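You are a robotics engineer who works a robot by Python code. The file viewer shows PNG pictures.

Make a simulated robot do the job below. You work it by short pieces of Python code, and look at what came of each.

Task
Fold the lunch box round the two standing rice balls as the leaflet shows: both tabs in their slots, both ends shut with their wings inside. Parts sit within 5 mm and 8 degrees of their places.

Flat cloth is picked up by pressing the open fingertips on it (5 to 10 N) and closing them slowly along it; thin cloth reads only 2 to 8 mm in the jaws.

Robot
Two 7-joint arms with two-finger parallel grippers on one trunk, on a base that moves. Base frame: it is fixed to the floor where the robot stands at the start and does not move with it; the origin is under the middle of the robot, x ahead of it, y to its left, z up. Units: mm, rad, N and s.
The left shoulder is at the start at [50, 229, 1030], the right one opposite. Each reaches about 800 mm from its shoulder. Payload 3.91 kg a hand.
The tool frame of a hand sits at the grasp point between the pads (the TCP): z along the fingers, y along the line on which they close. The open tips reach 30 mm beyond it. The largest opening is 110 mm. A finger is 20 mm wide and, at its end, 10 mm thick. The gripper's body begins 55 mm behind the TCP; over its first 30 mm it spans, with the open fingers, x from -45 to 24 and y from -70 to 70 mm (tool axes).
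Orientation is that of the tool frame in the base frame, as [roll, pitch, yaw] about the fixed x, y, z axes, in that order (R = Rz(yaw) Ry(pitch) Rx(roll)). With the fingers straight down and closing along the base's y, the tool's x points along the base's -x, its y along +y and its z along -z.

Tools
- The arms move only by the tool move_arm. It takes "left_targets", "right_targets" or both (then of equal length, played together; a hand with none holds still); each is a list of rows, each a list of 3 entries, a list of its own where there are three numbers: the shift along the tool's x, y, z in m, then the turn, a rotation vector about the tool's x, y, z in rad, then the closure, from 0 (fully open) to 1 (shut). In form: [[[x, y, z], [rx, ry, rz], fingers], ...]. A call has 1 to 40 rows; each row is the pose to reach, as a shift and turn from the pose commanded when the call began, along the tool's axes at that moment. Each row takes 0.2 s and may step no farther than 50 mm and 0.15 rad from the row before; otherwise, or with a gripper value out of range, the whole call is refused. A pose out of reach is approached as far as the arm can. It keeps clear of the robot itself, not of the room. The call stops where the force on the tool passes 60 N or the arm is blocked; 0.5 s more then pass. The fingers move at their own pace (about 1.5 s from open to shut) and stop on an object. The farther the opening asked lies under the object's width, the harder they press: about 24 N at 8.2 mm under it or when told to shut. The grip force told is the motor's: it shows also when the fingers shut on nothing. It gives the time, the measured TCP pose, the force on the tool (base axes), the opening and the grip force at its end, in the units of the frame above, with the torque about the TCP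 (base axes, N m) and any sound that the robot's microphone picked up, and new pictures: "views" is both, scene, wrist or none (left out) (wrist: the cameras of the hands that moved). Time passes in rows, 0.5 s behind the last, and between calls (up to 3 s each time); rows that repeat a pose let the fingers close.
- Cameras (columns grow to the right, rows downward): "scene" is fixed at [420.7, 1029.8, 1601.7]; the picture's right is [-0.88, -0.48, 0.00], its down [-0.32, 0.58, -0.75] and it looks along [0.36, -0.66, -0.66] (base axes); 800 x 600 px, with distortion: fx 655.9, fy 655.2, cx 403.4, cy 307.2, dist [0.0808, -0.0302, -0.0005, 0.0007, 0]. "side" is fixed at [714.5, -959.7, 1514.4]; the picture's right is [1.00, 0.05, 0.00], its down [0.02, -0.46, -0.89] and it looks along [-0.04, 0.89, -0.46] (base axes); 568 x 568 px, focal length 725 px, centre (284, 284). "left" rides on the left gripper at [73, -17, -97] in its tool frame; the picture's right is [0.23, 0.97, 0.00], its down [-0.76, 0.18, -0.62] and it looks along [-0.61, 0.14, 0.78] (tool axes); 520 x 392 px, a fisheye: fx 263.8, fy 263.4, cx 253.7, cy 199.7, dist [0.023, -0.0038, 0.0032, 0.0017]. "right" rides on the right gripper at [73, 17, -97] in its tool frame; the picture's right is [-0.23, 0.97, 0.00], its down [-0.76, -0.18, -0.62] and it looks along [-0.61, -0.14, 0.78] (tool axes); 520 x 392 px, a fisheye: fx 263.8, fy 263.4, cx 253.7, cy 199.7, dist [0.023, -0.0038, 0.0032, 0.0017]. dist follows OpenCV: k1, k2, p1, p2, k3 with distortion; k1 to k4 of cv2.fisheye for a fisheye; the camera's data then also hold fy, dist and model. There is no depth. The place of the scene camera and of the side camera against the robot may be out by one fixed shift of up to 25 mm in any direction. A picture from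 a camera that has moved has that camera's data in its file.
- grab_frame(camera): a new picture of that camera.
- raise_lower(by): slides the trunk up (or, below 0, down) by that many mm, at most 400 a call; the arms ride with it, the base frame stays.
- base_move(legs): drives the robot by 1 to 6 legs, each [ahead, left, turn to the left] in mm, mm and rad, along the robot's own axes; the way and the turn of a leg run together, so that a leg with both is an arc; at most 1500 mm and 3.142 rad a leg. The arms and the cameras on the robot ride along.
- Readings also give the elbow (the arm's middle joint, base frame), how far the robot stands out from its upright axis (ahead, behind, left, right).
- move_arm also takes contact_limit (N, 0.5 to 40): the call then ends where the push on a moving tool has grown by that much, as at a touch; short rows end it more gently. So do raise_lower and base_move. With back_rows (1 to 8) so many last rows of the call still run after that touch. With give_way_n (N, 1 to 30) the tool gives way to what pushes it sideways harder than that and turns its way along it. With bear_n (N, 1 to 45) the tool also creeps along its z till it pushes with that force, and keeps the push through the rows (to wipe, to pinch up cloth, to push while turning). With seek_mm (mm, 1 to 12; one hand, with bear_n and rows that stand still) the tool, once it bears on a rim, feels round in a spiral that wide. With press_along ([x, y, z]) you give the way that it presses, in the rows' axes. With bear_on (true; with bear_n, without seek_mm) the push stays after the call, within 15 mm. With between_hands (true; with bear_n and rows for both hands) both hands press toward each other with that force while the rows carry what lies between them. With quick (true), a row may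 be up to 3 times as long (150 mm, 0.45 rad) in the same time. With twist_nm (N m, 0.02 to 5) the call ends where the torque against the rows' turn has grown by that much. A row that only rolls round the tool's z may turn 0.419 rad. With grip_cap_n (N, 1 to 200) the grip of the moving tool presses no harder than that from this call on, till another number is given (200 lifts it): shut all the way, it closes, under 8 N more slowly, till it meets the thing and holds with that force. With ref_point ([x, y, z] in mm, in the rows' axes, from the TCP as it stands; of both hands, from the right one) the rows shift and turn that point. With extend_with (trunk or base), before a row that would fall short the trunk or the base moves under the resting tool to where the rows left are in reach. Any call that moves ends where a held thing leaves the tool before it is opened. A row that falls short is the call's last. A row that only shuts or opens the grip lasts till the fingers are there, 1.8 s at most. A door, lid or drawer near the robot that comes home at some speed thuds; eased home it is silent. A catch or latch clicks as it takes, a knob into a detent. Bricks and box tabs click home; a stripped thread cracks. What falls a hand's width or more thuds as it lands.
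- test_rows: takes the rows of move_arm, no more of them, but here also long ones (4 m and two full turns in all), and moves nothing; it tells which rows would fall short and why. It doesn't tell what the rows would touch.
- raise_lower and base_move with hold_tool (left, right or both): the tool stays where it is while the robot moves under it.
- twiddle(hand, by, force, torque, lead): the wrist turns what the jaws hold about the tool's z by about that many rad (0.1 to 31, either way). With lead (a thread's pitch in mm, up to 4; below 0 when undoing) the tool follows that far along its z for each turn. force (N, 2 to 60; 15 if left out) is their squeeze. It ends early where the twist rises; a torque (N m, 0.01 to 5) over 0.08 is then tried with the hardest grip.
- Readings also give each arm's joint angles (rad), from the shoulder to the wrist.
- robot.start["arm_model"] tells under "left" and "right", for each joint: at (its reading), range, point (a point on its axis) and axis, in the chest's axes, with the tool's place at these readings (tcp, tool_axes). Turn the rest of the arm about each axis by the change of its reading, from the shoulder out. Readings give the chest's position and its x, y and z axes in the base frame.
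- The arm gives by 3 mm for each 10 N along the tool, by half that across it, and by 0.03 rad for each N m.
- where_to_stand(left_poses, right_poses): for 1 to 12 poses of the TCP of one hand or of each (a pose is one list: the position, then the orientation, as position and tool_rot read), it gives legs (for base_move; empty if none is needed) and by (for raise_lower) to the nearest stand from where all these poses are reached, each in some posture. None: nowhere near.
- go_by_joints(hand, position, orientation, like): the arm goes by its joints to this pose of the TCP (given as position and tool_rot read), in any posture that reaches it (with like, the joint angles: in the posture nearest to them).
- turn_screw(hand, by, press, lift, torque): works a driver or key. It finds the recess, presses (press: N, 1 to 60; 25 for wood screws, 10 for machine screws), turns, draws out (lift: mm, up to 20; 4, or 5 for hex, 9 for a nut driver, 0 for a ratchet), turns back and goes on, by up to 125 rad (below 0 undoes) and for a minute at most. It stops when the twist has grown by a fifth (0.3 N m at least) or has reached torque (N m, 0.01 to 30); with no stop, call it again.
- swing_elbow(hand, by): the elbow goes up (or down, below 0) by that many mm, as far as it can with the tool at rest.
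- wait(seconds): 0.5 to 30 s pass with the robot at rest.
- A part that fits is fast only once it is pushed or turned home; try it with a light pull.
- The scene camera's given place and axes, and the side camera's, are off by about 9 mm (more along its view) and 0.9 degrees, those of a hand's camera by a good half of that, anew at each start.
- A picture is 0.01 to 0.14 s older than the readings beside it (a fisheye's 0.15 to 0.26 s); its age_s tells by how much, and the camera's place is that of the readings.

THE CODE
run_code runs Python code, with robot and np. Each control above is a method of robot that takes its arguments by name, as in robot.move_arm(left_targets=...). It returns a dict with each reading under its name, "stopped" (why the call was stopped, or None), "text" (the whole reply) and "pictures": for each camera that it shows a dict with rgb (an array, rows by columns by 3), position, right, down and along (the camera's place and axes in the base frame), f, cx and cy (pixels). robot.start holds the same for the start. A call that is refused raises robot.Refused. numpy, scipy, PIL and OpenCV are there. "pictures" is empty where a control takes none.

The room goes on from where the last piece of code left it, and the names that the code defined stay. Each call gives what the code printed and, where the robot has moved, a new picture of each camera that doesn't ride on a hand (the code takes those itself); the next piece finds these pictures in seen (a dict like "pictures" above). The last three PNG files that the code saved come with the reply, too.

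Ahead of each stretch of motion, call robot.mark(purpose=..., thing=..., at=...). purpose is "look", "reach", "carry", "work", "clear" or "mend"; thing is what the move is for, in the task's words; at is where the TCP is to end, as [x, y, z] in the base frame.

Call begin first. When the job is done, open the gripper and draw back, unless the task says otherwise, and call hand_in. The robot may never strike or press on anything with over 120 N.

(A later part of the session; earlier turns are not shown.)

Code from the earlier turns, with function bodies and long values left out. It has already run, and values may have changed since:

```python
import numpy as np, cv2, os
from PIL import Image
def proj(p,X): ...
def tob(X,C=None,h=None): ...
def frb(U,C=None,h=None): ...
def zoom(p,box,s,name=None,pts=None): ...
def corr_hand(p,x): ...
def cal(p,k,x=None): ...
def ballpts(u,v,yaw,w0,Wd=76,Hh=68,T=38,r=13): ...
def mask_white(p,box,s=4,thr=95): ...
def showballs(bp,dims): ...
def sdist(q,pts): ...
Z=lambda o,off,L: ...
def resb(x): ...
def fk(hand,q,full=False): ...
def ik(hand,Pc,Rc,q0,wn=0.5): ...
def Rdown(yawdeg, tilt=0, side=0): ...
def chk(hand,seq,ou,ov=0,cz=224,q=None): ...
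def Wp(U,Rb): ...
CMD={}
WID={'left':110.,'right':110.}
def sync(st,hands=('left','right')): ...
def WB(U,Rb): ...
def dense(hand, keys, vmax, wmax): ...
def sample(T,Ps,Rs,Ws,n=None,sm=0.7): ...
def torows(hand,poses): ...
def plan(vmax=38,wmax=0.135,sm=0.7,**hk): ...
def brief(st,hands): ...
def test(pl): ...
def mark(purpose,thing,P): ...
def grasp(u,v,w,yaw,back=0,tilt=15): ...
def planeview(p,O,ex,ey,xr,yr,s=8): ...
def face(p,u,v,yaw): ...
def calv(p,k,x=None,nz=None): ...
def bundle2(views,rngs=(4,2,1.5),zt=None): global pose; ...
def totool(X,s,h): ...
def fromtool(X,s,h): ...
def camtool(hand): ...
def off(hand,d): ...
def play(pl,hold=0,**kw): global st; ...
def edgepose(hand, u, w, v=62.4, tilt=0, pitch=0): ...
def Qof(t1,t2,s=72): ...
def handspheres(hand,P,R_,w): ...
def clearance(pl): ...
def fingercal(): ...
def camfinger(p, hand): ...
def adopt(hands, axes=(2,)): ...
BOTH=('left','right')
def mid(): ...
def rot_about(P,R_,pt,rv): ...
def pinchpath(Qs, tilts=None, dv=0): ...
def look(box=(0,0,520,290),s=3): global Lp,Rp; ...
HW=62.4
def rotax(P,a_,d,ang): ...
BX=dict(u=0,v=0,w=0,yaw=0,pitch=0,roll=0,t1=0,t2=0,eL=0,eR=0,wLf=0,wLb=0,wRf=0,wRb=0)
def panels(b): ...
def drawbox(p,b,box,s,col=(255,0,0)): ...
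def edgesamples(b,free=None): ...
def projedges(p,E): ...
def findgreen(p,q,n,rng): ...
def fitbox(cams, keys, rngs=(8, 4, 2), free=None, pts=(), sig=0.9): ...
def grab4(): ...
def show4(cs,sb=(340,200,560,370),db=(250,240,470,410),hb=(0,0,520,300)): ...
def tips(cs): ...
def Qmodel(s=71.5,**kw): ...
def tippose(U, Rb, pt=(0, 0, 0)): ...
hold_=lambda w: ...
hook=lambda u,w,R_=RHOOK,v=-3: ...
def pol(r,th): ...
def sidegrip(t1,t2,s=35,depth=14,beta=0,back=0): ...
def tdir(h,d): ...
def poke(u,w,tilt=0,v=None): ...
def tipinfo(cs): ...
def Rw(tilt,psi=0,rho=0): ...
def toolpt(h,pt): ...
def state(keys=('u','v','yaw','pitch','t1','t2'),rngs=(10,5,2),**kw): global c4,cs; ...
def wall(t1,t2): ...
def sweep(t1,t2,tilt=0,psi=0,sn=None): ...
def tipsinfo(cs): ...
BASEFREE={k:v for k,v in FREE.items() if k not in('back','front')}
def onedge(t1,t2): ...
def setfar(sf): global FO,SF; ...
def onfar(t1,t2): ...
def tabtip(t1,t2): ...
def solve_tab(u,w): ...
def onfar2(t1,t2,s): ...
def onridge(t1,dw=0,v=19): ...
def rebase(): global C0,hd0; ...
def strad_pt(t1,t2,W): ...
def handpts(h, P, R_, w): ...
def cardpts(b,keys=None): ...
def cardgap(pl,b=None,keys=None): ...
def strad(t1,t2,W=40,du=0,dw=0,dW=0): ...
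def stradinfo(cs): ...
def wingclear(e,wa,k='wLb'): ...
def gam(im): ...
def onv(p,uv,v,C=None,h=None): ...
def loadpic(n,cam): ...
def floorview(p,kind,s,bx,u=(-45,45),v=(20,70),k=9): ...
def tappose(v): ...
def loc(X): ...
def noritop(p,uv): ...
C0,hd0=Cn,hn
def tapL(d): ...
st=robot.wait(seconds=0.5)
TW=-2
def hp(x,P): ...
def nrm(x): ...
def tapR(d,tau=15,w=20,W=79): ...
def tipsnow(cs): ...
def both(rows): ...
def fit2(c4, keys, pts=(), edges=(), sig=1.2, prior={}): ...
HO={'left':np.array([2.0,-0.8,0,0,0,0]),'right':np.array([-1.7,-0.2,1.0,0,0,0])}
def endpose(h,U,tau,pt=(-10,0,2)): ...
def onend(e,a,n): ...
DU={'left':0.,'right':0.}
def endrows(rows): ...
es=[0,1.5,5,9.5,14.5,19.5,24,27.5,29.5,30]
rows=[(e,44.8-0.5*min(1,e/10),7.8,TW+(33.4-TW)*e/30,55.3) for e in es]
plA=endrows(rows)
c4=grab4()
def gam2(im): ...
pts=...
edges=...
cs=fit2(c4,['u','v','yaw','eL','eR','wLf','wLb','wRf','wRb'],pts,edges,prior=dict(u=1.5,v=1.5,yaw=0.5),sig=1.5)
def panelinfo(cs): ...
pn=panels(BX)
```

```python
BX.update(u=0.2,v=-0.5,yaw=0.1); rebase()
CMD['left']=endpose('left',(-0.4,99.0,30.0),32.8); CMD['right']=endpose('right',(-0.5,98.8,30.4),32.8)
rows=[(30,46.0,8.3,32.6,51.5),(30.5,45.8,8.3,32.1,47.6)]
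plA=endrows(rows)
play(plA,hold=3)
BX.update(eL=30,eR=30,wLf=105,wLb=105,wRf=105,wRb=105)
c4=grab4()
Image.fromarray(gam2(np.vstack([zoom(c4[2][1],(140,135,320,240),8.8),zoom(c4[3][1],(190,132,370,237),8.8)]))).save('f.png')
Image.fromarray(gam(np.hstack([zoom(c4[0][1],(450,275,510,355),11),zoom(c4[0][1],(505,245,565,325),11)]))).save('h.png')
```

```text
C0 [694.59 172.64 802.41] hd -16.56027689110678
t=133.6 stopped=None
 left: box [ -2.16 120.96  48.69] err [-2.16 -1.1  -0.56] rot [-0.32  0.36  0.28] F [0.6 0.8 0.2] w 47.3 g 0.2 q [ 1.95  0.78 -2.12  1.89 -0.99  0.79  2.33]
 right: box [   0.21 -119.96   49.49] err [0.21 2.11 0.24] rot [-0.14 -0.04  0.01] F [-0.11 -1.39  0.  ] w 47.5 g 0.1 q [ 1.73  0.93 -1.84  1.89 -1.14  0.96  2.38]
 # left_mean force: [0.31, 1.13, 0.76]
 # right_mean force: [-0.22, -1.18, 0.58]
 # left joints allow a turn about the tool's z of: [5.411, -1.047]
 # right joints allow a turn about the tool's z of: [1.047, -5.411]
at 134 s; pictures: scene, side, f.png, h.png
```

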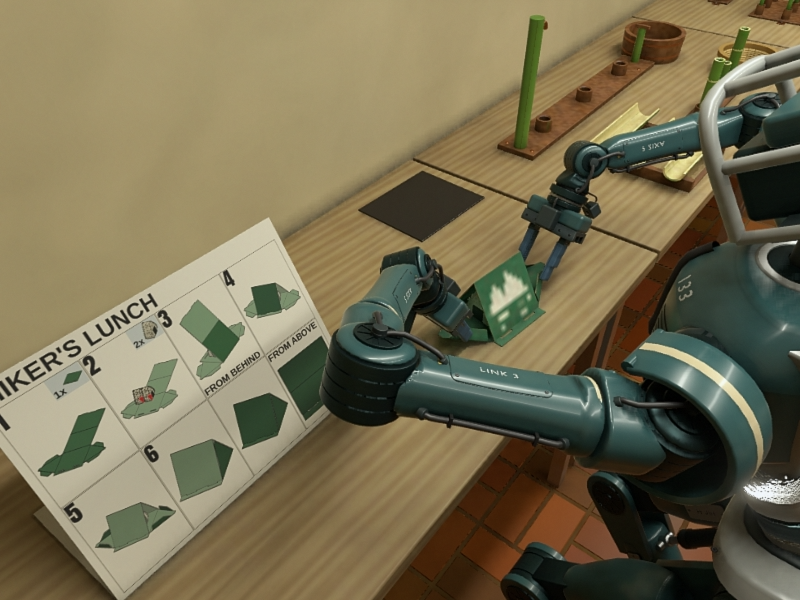

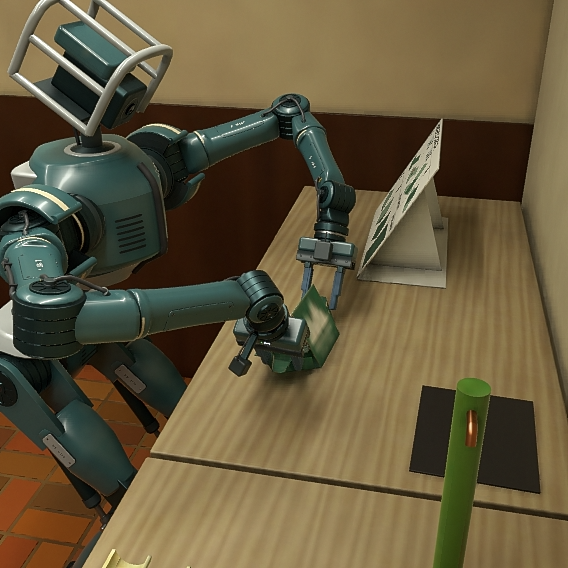

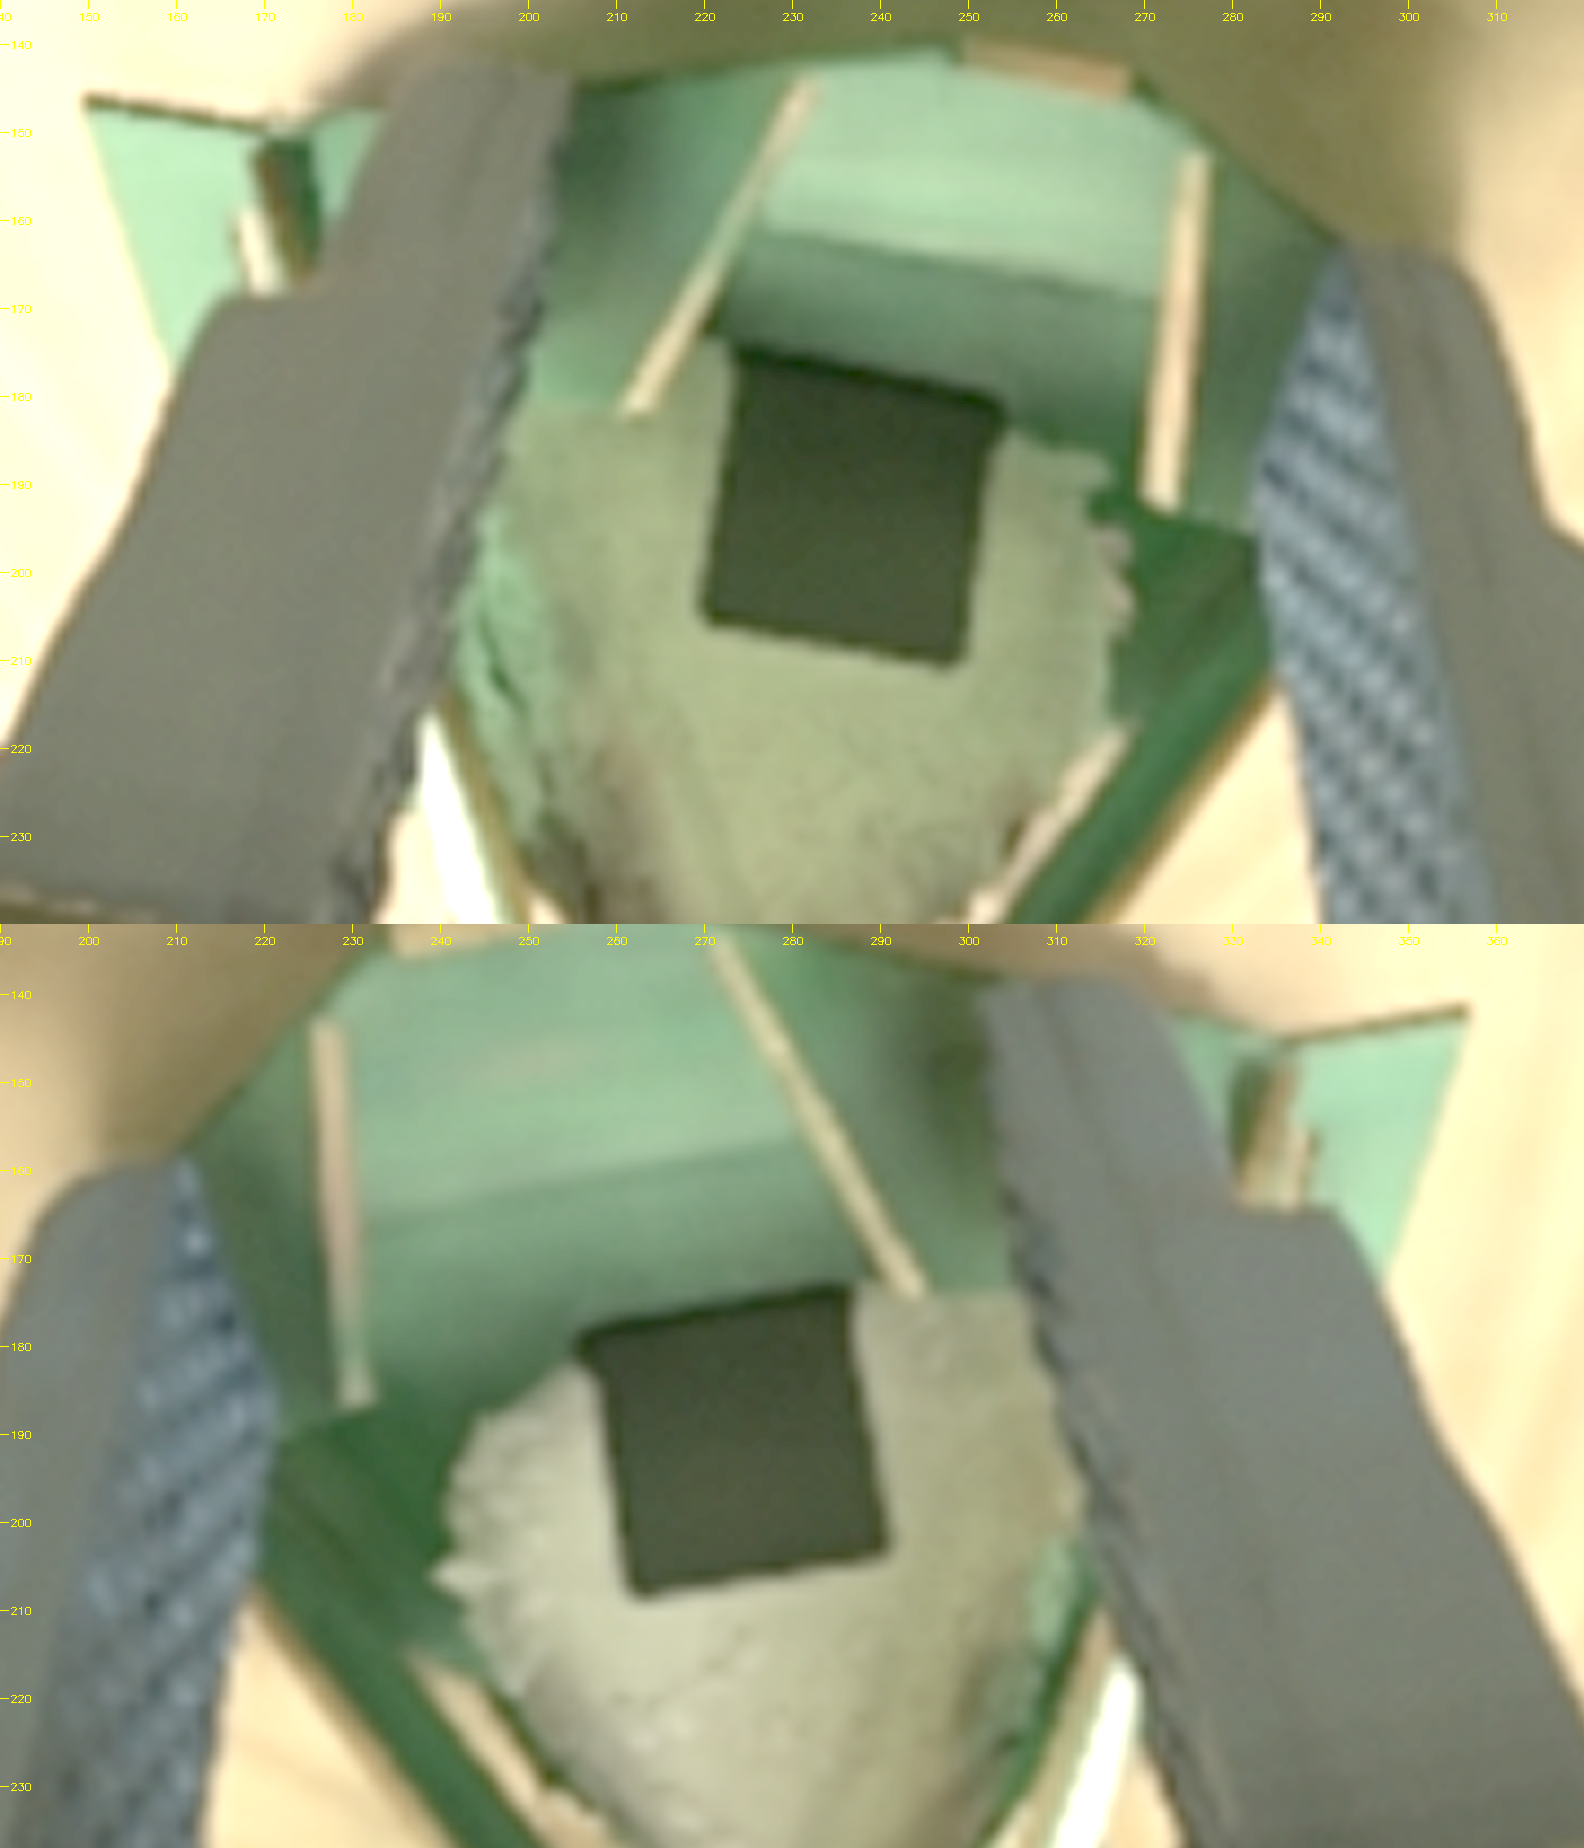

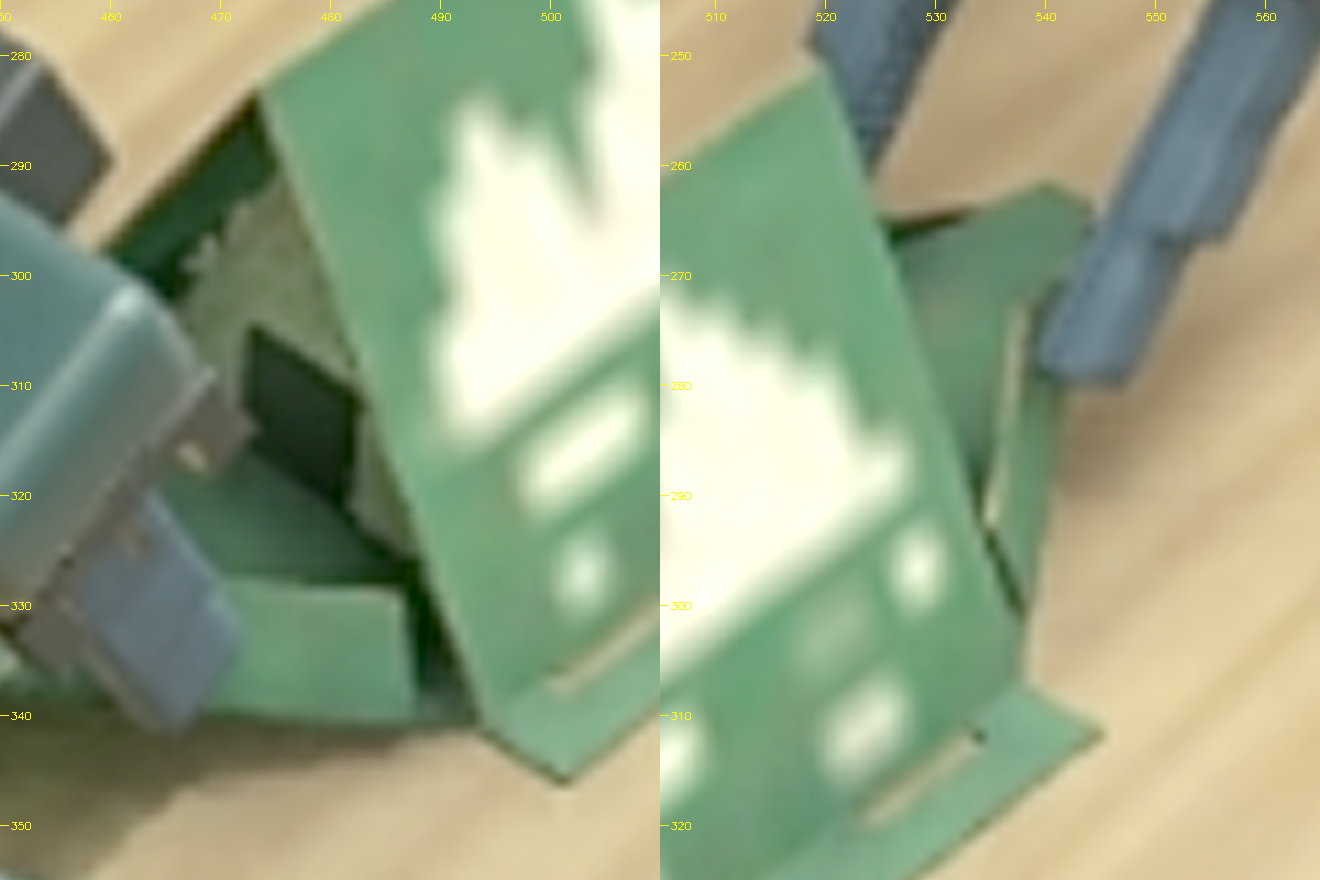

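```python
BX.update(eL=20,eR=20)
pts=[(2,'base',0,(149.4,146.3)),(2,'endL',3,(248.3,140.8)),(2,'endL',4,(269.3,144.5)),(2,'wLf',3,(232,144)),(2,'wLb',3,(276,152)),(2,'wLf',2,(212,182.3)),(2,'wLb',2,(271.7,193)),
     (3,'base',3,(357.3,141.8)),(3,'wRb',3,(227,142.7)),(3,'wRf',2,(294,174.7)),(3,'wRb',2,(230.7,187.3)),(3,'endR',4,(233.5,134)),
     (0,'front',0,(473.6,283.3)),(0,'front',11,(519.5,250.5)),(0,'base',0,(501.3,346.3)),(0,'base',3,(545.4,311.8)),(0,'wLf',1,(486.5,328.5)),(0,'wLf',0,(487.8,340.3)),(0,'endR',4,(540,261.7)),(0,'wRf',1,(534.6,293))]
edges=[(2,'front',0,1,(191,215)),(2,'front',0,1,(199,238)),(2,'back',0,1,(284,212.5)),(2,'back',0,1,(266,238)),(3,'back',3,2,(219.5,209)),(3,'back',3,2,(240.5,236)),(3,'front',10,11,(314.5,213)),(3,'front',10,11,(306,236)),(2,'wLf',1,2,(201,181)),(2,'wLb',1,2,(282,196)),(3,'wRf',2,3,(272.5,135)),(3,'wRf',1,2,(306,174.5)),(3,'wRb',1,2,(222,190))]
cs=fit2(c4,['u','v','yaw','eL','eR','wLf','wLb','wRf','wRb'],pts,edges,prior=dict(u=1.5,v=1.5,yaw=0.5),sig=1.5)
panelinfo(cs); show4(cs,hb=(130,120,380,250))
pn=panels(BX)
for ci,k,j,uv in pts: print(ci,k,j,proj(cs[ci],frb(pn[k][j]))[0]-uv,end='; ')
```

```text
rms 0.57 {'u': (0.7, 0.5), 'v': (-1.0, 0.6), 'yaw': (-0.0, 0.2), 'eL': (20.3, 0.5), 'eR': (19.7, 0.6), 'wLf': (106.9, 1.1), 'wLb': (108.1, 1.3), 'wRf': (106.3, 1.1), 'wRb': (106.1, 1.2)} [-0.97 -0.96 -0.2  -0.45  1.06 -1.22]
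left cam [-0.34 99.63 31.  ] a 45.4 n 15.4
left read [-2.82 97.64 30.44] a 43.4 n 15.6
left cmd [-0.78 98.62 31.15] a 44.5 n 15.9
right cam [  0.14 -97.08  31.67] a 43.1 n 17.4
right read [ -0.53 -94.56  31.41] a 40.6 n 18.0
right cmd [ -0.67 -96.68  31.15] a 42.5 n 17.1
2 base 0 [0.33 2.23]; 2 endL 3 [-1.49  0.37]; 2 endL 4 [0.16 1.34]; 2 wLf 3 [-0.13 -0.75]; 2 wLb 3 [0.62 0.29]; 2 wLf 2 [-0.14 -0.6 ]; 2 wLb 2 [ 0.33 -0.6 ]; 3 base 3 [-0.26  0.77]; 3 wRb 3 [-0.69  0.34]; 3 wRf 2 [-0.06 -0.28]; 3 wRb 2 [-0.24 -0.93]; 3 endR 4 [-0.05  1.28]; 0 front 0 [-0.49  0.11]; 0 front 11 [0.69 0.69]; 0 base 0 [-0.22 -0.12]; 0 base 3 [ 0.19 -0.55]; 0 wLf 1 [-0.42  0.91]; 0 wLf 0 [-0.74  0.49]; 0 endR 4 [ 0.28 -0.65]; 0 wRf 1 [ 0.62 -0.38];
at 134 s; pictures: f.png, h.png
```

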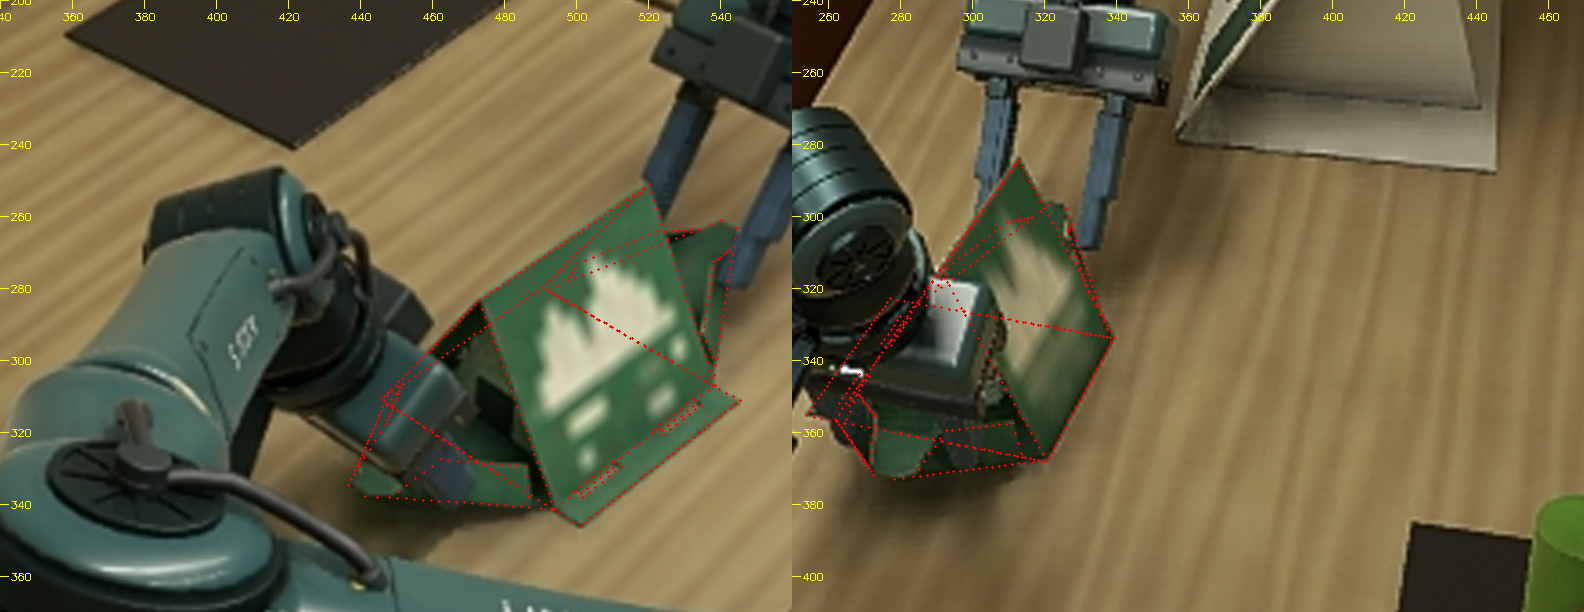

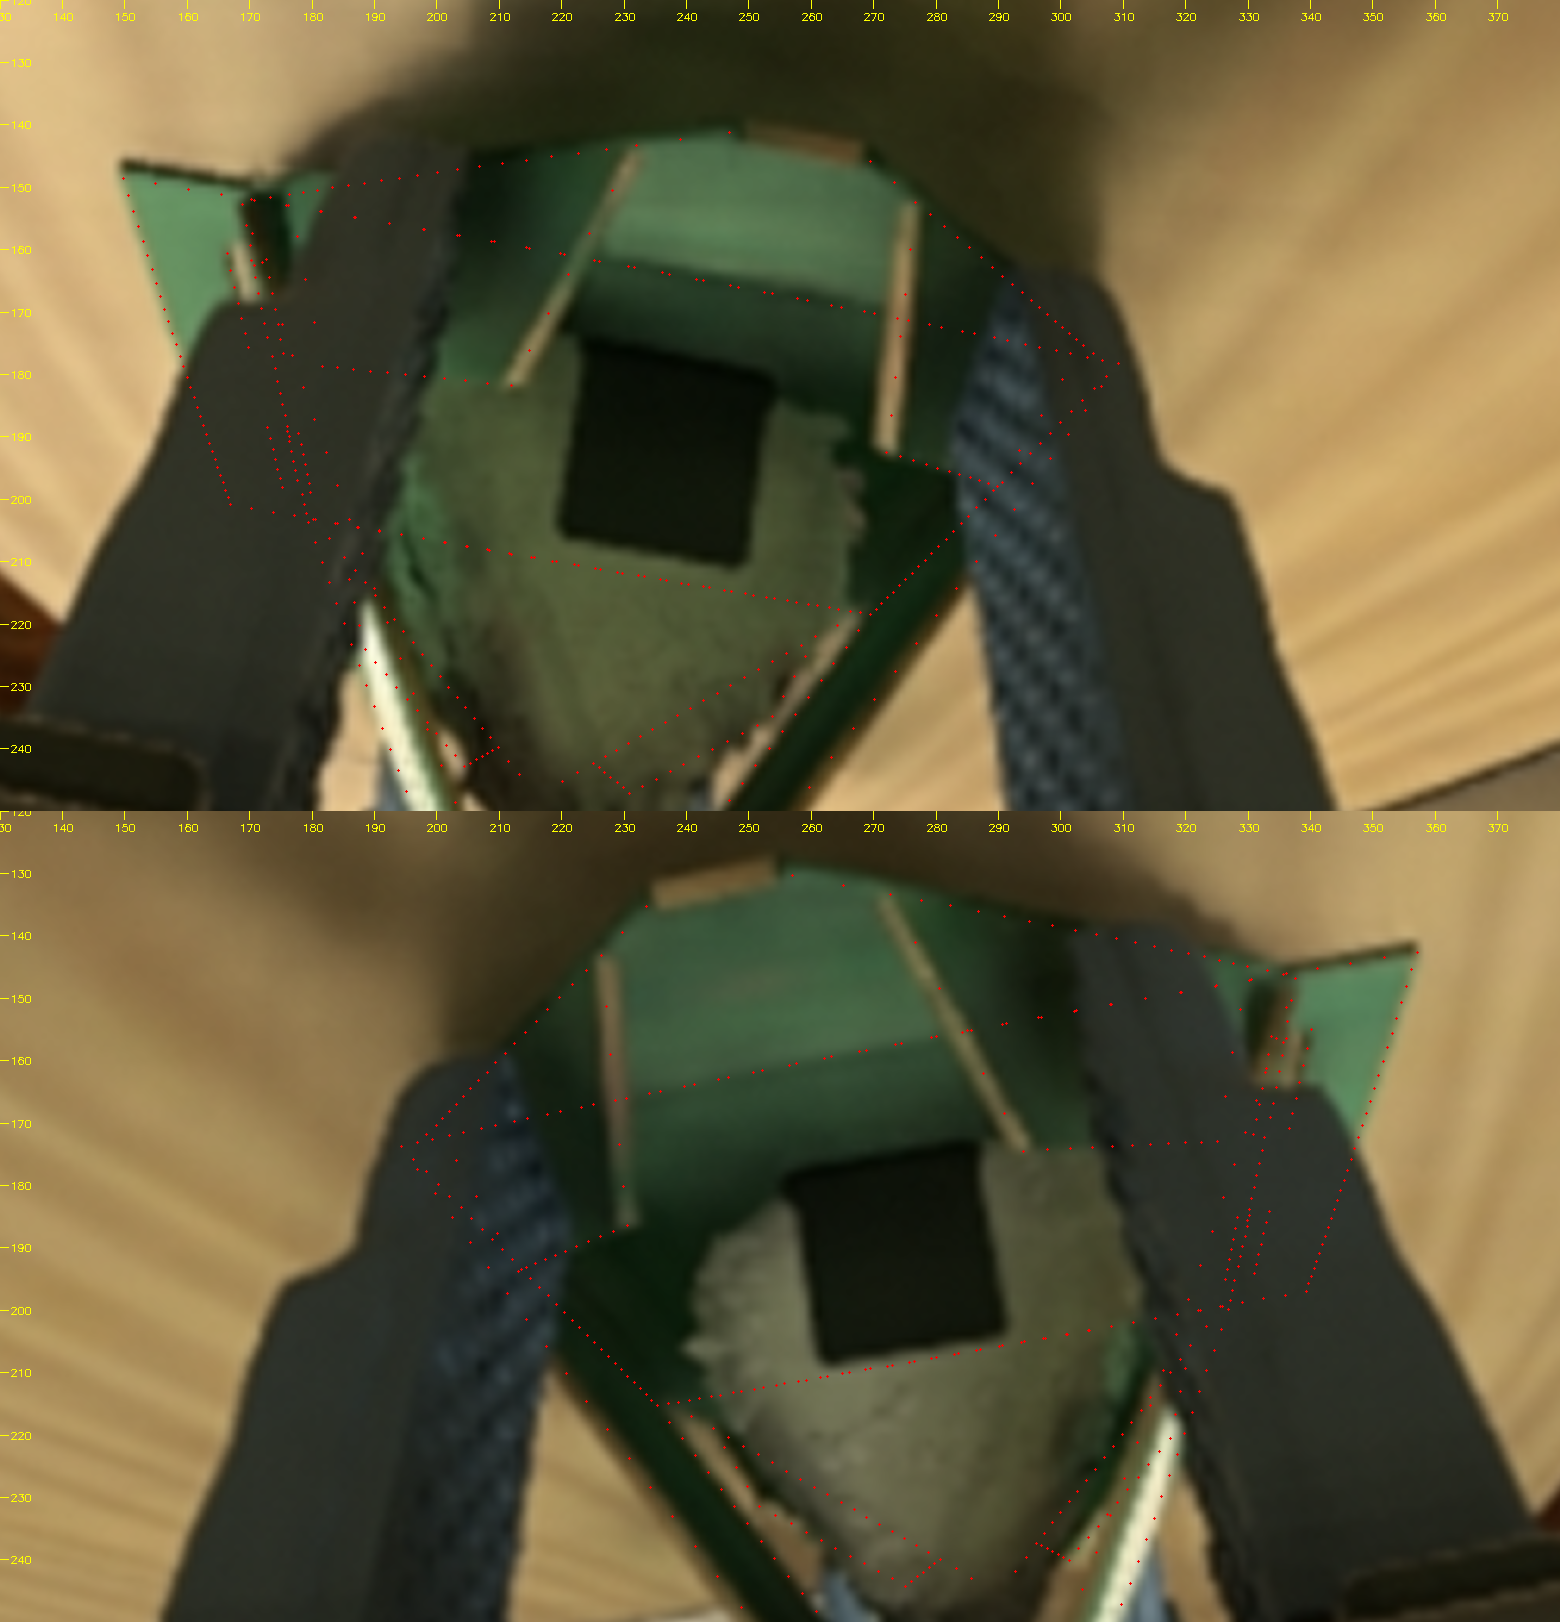

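```python
AN={'left':(44,15.7),'right':(42.7,17.2)}; E0={'left':20.3,'right':19.7}
def tipnow(h):
    X=toolpt(h,(-10,0,2))+[0,0,2]; return np.array([X[0],abs(X[1]),X[2]])
T0_={h:tipnow(h) for h in BOTH}
def swing(h,e,tau,W):
    d=np.array(onend(e,*AN[h]))-onend(E0[h],*AN[h]); return (*endpose(h,T0_[h]+[0,*d],tau),W)
es=[21,24,28,32,36,40,44,48,51,52]
plA={h:[swing(h,e,32.1-(e-20)*0.85,47.6) for e in es] for h in BOTH}
test(plA); clearance(plA)
mark('work','both ends (fold up, wings inside)',plA['right'][-1][0])
play(plA,hold=2)
BX.update(eL=51,eR=51)
c4=grab4(); cs=[c4[0][1],c4[1][1],corr_hand(c4[2][1],HO['left']),corr_hand(c4[3][1],HO['right'])]; show4(cs,hb=(130,120,380,280))
Image.fromarray(gam(np.hstack([zoom(c4[0][1],(440,265,560,355),7),zoom(c4[1][1],(245,290,345,380),7)]))).save('g.png')
```

```text
10 rows: every row is in reach
hand-hand 83.0 9 leaflet 85.0 0 table 71.0 q {'left': array([ 2.14,  0.39, -2.19,  1.78, -1.05,  1.06,  2.66]), 'right': array([ 1.94,  0.56, -1.94,  1.82, -1.27,  1.27,  2.73])}
t=136.1 stopped=None
 left: box [-2.32 88.16 70.79] err [-2.32 -0.92 -1.74] rot [-0.6   0.14  0.1 ] F [0.38 0.11 0.2 ] w 46.9 g 0.1 q [ 2.15  0.38 -2.21  1.79 -1.05  1.04  2.67]
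 right: box [ -1.11 -89.57  71.29] err [-1.11 -1.06 -0.55] rot [ 0.21 -0.14  0.07] F [ 0.84 -0.38 -0.4 ] w 46.9 g 0.0 q [ 1.96  0.57 -1.96  1.83 -1.26  1.25  2.73]
 # left_mean force: [0.09, 0.2, -0.03]
 # right_mean force: [0.25, 0.03, 0.03]
 # left joints allow a turn about the tool's z of: [5.76, -0.524]
 # right joints allow a turn about the tool's z of: [0.524, -5.76]
at 136 s; pictures: scene, side, f.png, h.png, g.png
```

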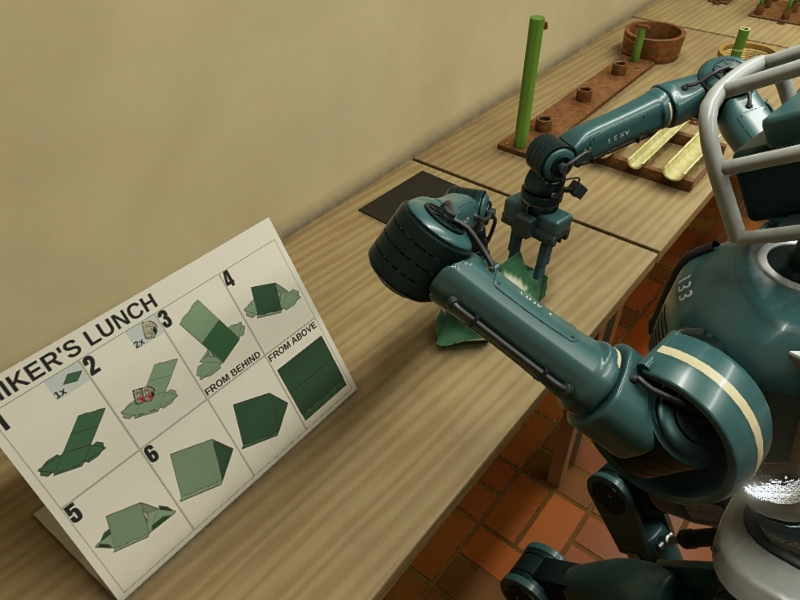

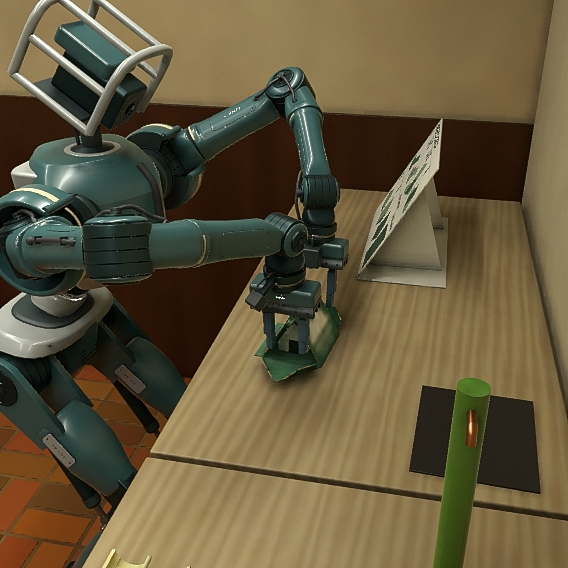

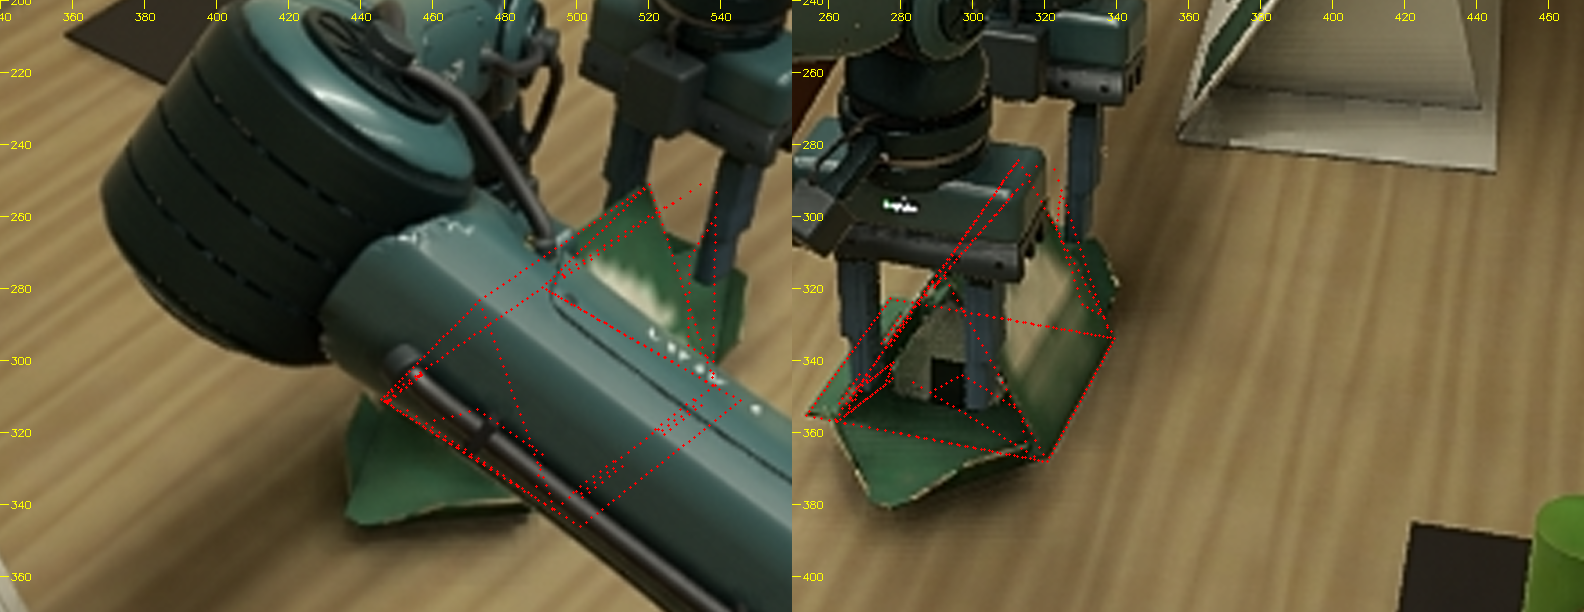

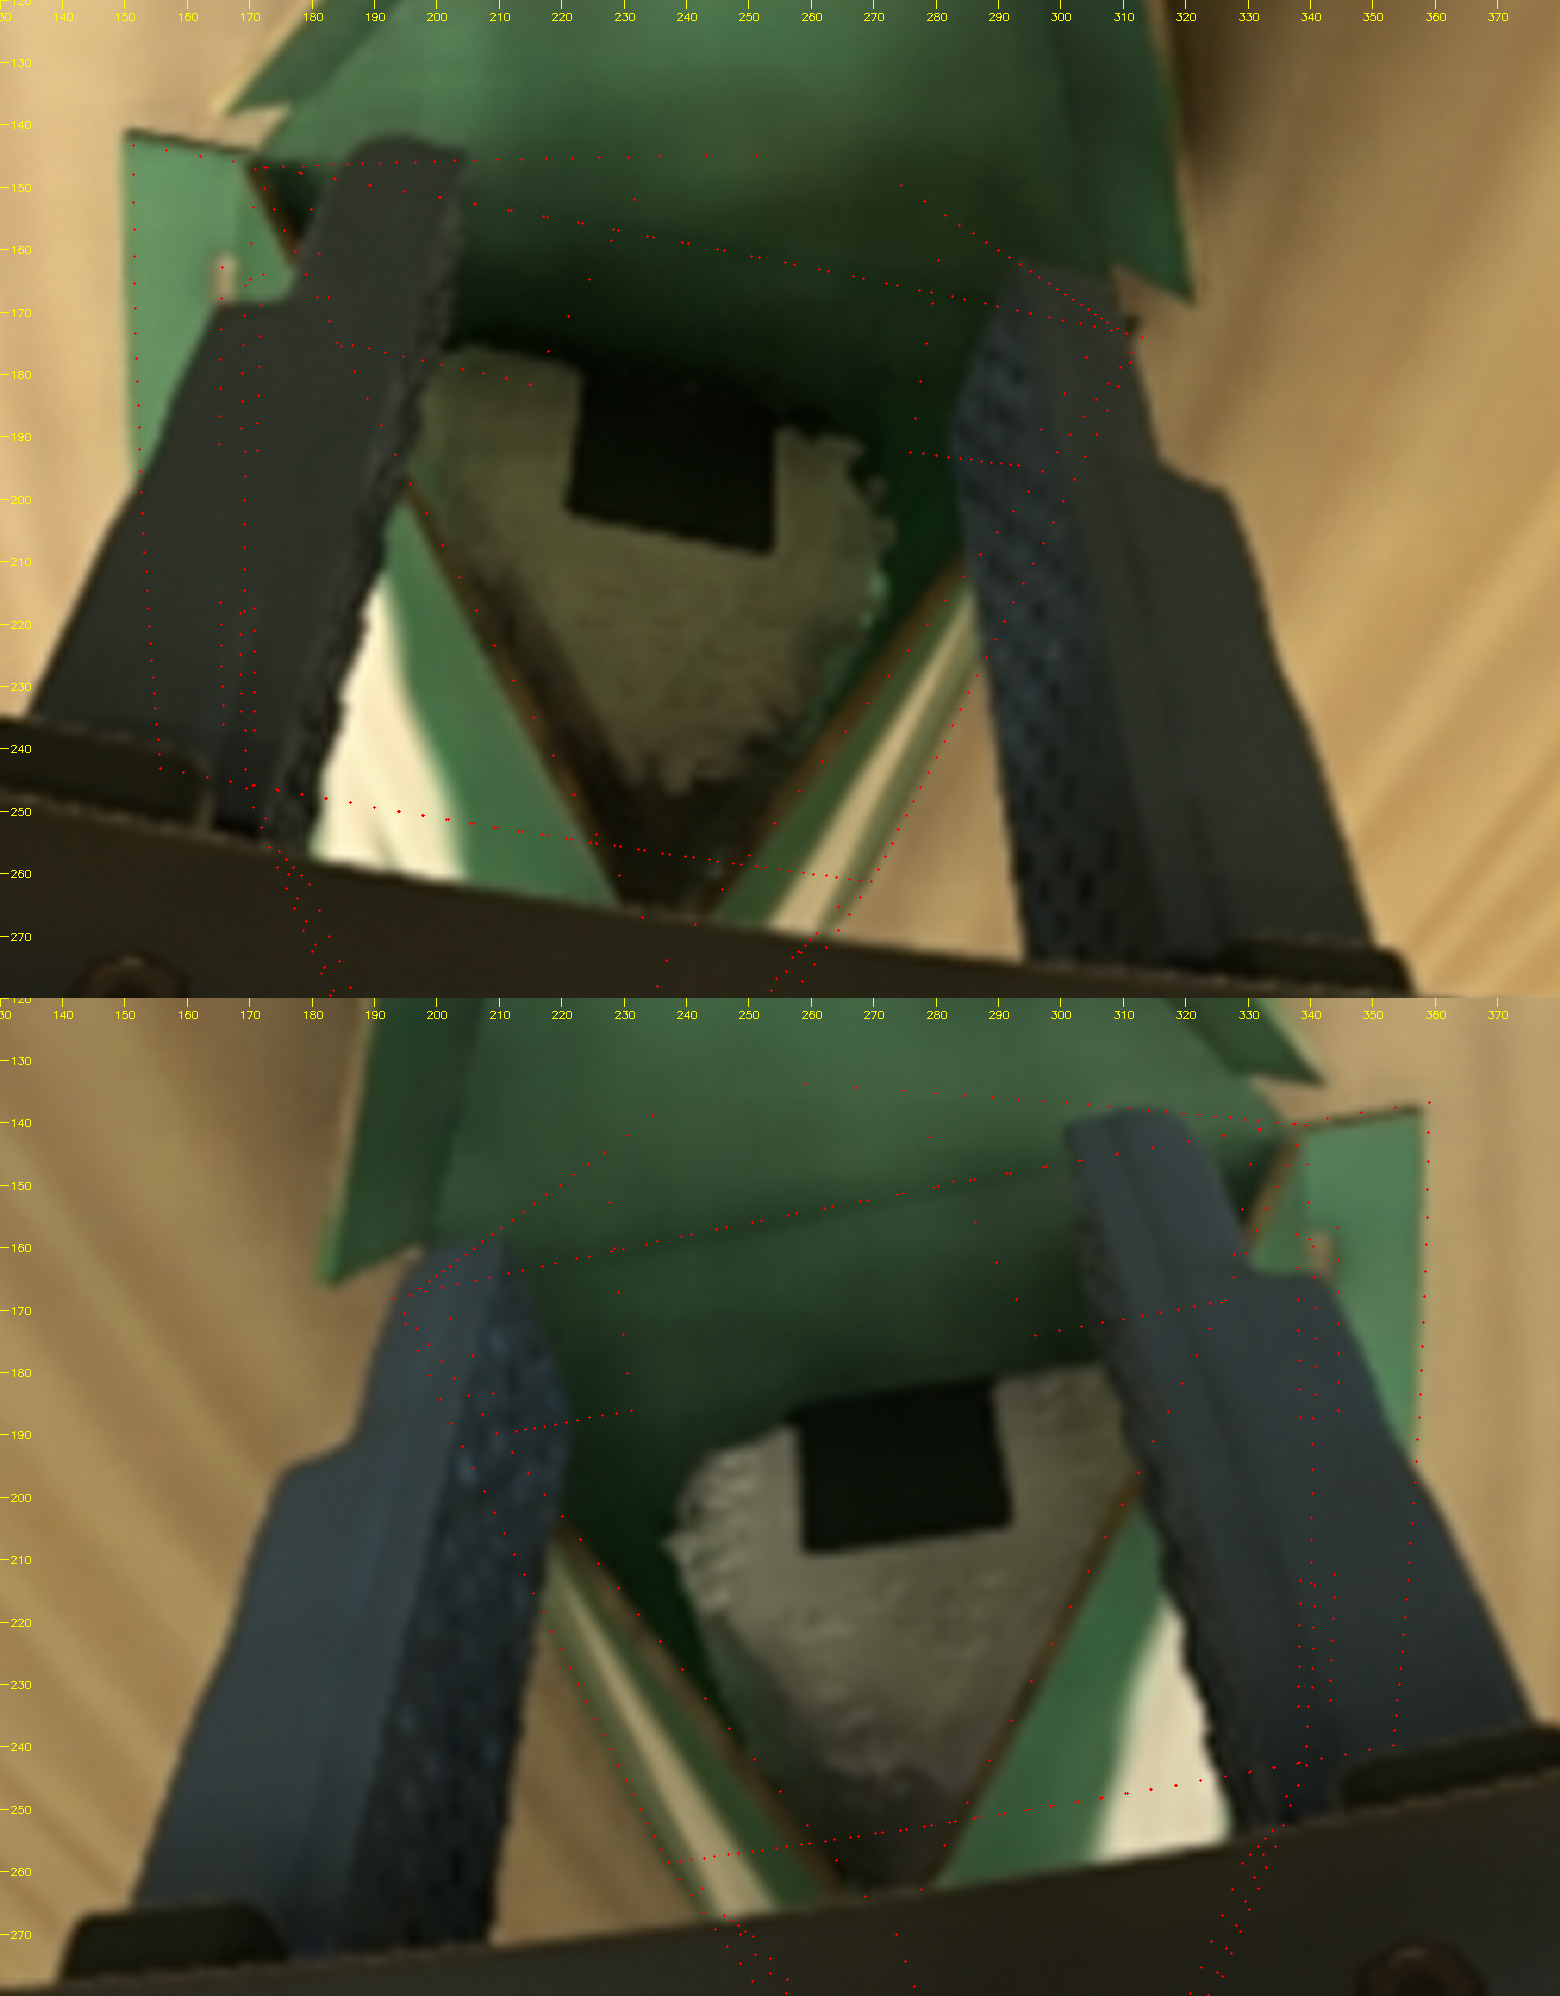

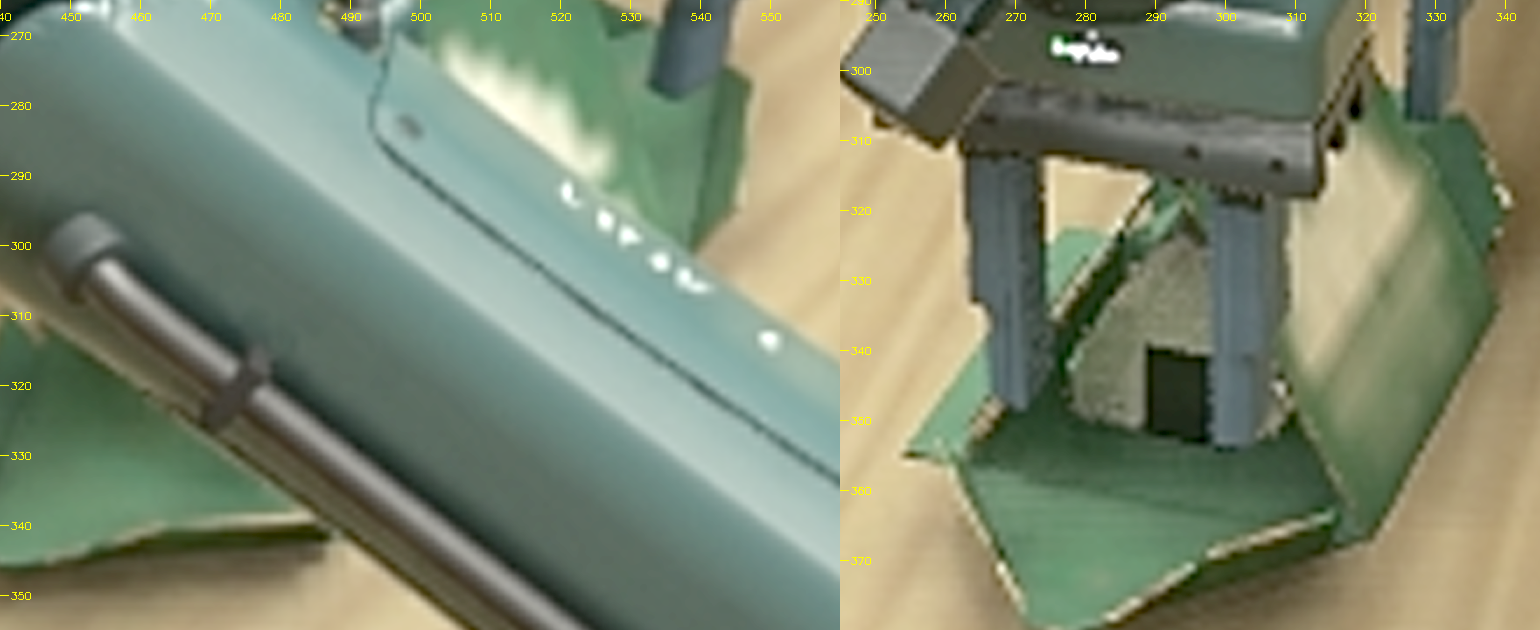

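```python
BX.update(eL=8,eR=8,wLf=56,wLb=56,wRf=56,wRb=56)
pts=[(2,'base',0,(150,141.2)),(2,'wLf',1,(165,138.8)),(2,'wLb',1,(321.8,169.3)),(2,'wLf',0,(176.5,137)),(2,'wLb',0,(308,162)),(3,'base',3,(358,137.6)),(3,'wRb',1,(182,166.3)),(3,'wRb',0,(198.5,159.5)),(3,'wRf',1,(342.7,134)),(3,'wRf',0,(329.5,132))]
cs=fitbox(c4,['u','v','yaw','eL','eR','wLf','wLb','wRf','wRb'],rngs=(6,3,2),free=BASEFREE,pts=pts,sig=1.5); show4(cs,hb=(110,0,400,220)); panelinfo(cs)
noritop(cs[2],[(220.6,202.3),(254,209.3)]); noritop(cs[3],[(258.7,209.6),(292.3,204.5)])
```

```text
[45, 63, 55, 53] rms 0.82 {'u': (-0.5, 0.2), 'v': (0.7, 0.3), 'yaw': (0.4, 0.1), 'eL': (10.7, 0.4), 'eR': (10.1, 0.3), 'wLf': (60.2, 0.6), 'wLb': (60.1, 0.9), 'wRf': (58.0, 0.7), 'wRb': (56.7, 1.2)} [ 1.72 -0.69 -0.03 -0.78  0.26 -0.37]
left cam [-0.41 75.16 44.44] a 20.7 n 40.6
left read [-1.08 75.   43.72] a 20.4 n 39.9
left cmd [ 0.94 75.83 45.5 ] a 21.5 n 41.5
right cam [  0.78 -75.79  44.81] a 20.9 n 41.0
right read [ -1.   -77.68  44.28] a 22.7 n 40.2
right cmd [ -0.  -76.7  44.8] a 21.8 n 40.9
 top corners [-9.57 39.76 15.1  38.44] mid [ 2.76 39.1 ] yaw -3.1 len 24.7
 top corners [ 11.82 -34.86 -12.73 -33.98] mid [ -0.45 -34.42] yaw -2.1 len 24.6
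at 136 s; pictures: f.png
```

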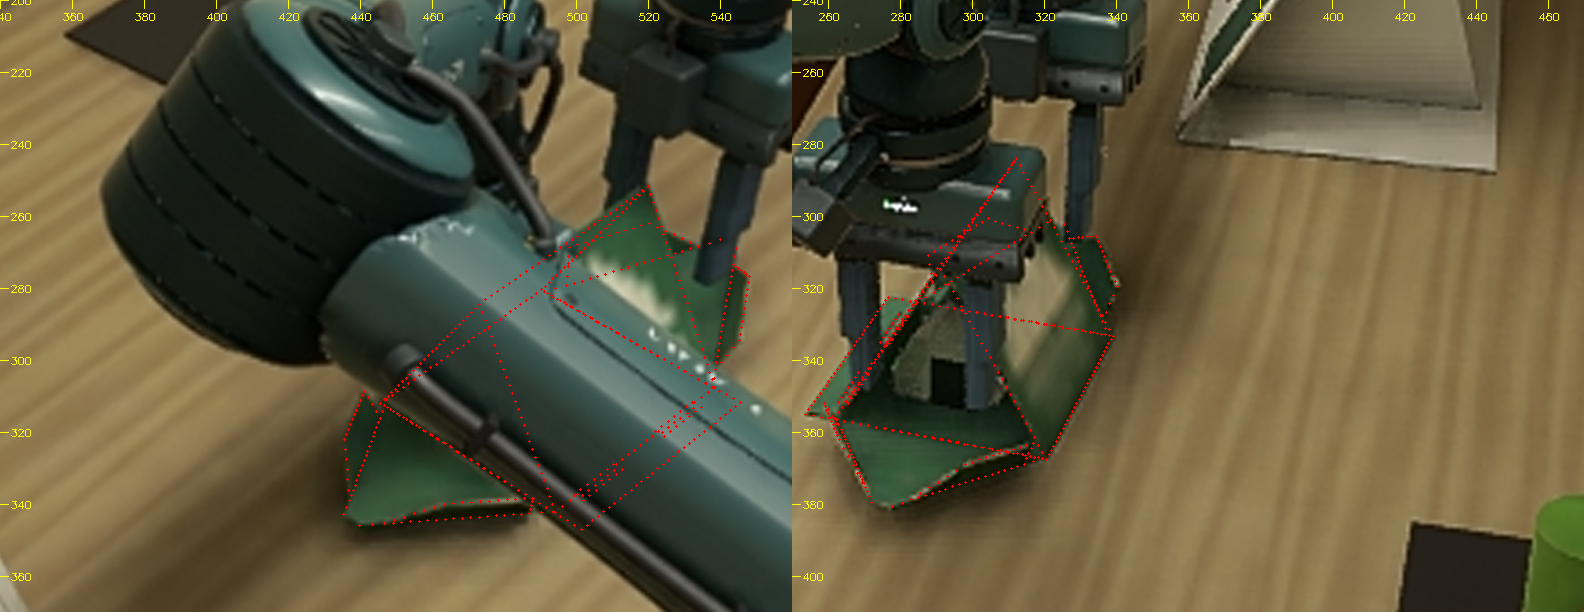

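```python
import inspect
names=['endpose','onend','endrows','both','tipnow','plan','play','test','clearance','cardgap','mark','rebase','grab4','fitbox','fit2','show4','panelinfo','tipsnow','panels','wingclear','zoom','Rdown','tob','frb','off','loc']
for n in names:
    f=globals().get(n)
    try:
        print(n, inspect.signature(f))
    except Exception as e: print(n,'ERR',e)
print(BX); print(C0,hd0); print(DU); print(HO); print(CMD); print(WID)
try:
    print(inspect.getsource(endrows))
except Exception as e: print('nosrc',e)
```

```text
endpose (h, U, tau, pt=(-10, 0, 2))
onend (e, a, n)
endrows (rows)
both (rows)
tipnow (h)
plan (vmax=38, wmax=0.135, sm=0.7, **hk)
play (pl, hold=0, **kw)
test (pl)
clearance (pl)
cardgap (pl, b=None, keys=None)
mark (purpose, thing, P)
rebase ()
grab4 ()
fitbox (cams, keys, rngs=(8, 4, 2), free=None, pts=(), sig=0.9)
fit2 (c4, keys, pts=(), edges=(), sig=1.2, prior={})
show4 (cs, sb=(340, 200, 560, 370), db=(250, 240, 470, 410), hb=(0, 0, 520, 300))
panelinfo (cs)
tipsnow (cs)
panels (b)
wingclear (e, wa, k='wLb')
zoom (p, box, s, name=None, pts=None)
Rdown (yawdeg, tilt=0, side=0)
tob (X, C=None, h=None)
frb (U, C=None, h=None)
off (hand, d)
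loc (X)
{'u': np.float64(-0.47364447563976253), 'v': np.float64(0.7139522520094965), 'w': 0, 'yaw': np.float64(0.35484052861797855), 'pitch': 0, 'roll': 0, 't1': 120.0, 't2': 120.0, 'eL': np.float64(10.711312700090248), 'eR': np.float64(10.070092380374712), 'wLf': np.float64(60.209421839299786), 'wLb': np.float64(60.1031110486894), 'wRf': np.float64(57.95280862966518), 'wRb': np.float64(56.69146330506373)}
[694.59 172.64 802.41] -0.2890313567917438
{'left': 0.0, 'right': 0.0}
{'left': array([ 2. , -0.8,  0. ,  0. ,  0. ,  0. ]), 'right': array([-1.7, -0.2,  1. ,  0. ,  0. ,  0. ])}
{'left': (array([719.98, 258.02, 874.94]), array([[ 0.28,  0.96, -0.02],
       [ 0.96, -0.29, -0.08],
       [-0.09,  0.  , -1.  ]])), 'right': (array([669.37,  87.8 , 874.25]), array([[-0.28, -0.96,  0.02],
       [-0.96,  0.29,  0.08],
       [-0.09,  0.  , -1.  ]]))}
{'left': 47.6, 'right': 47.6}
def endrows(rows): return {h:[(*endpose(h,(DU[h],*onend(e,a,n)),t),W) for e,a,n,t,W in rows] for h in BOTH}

at 136 s; pictures: none, as the robot has not moved
```

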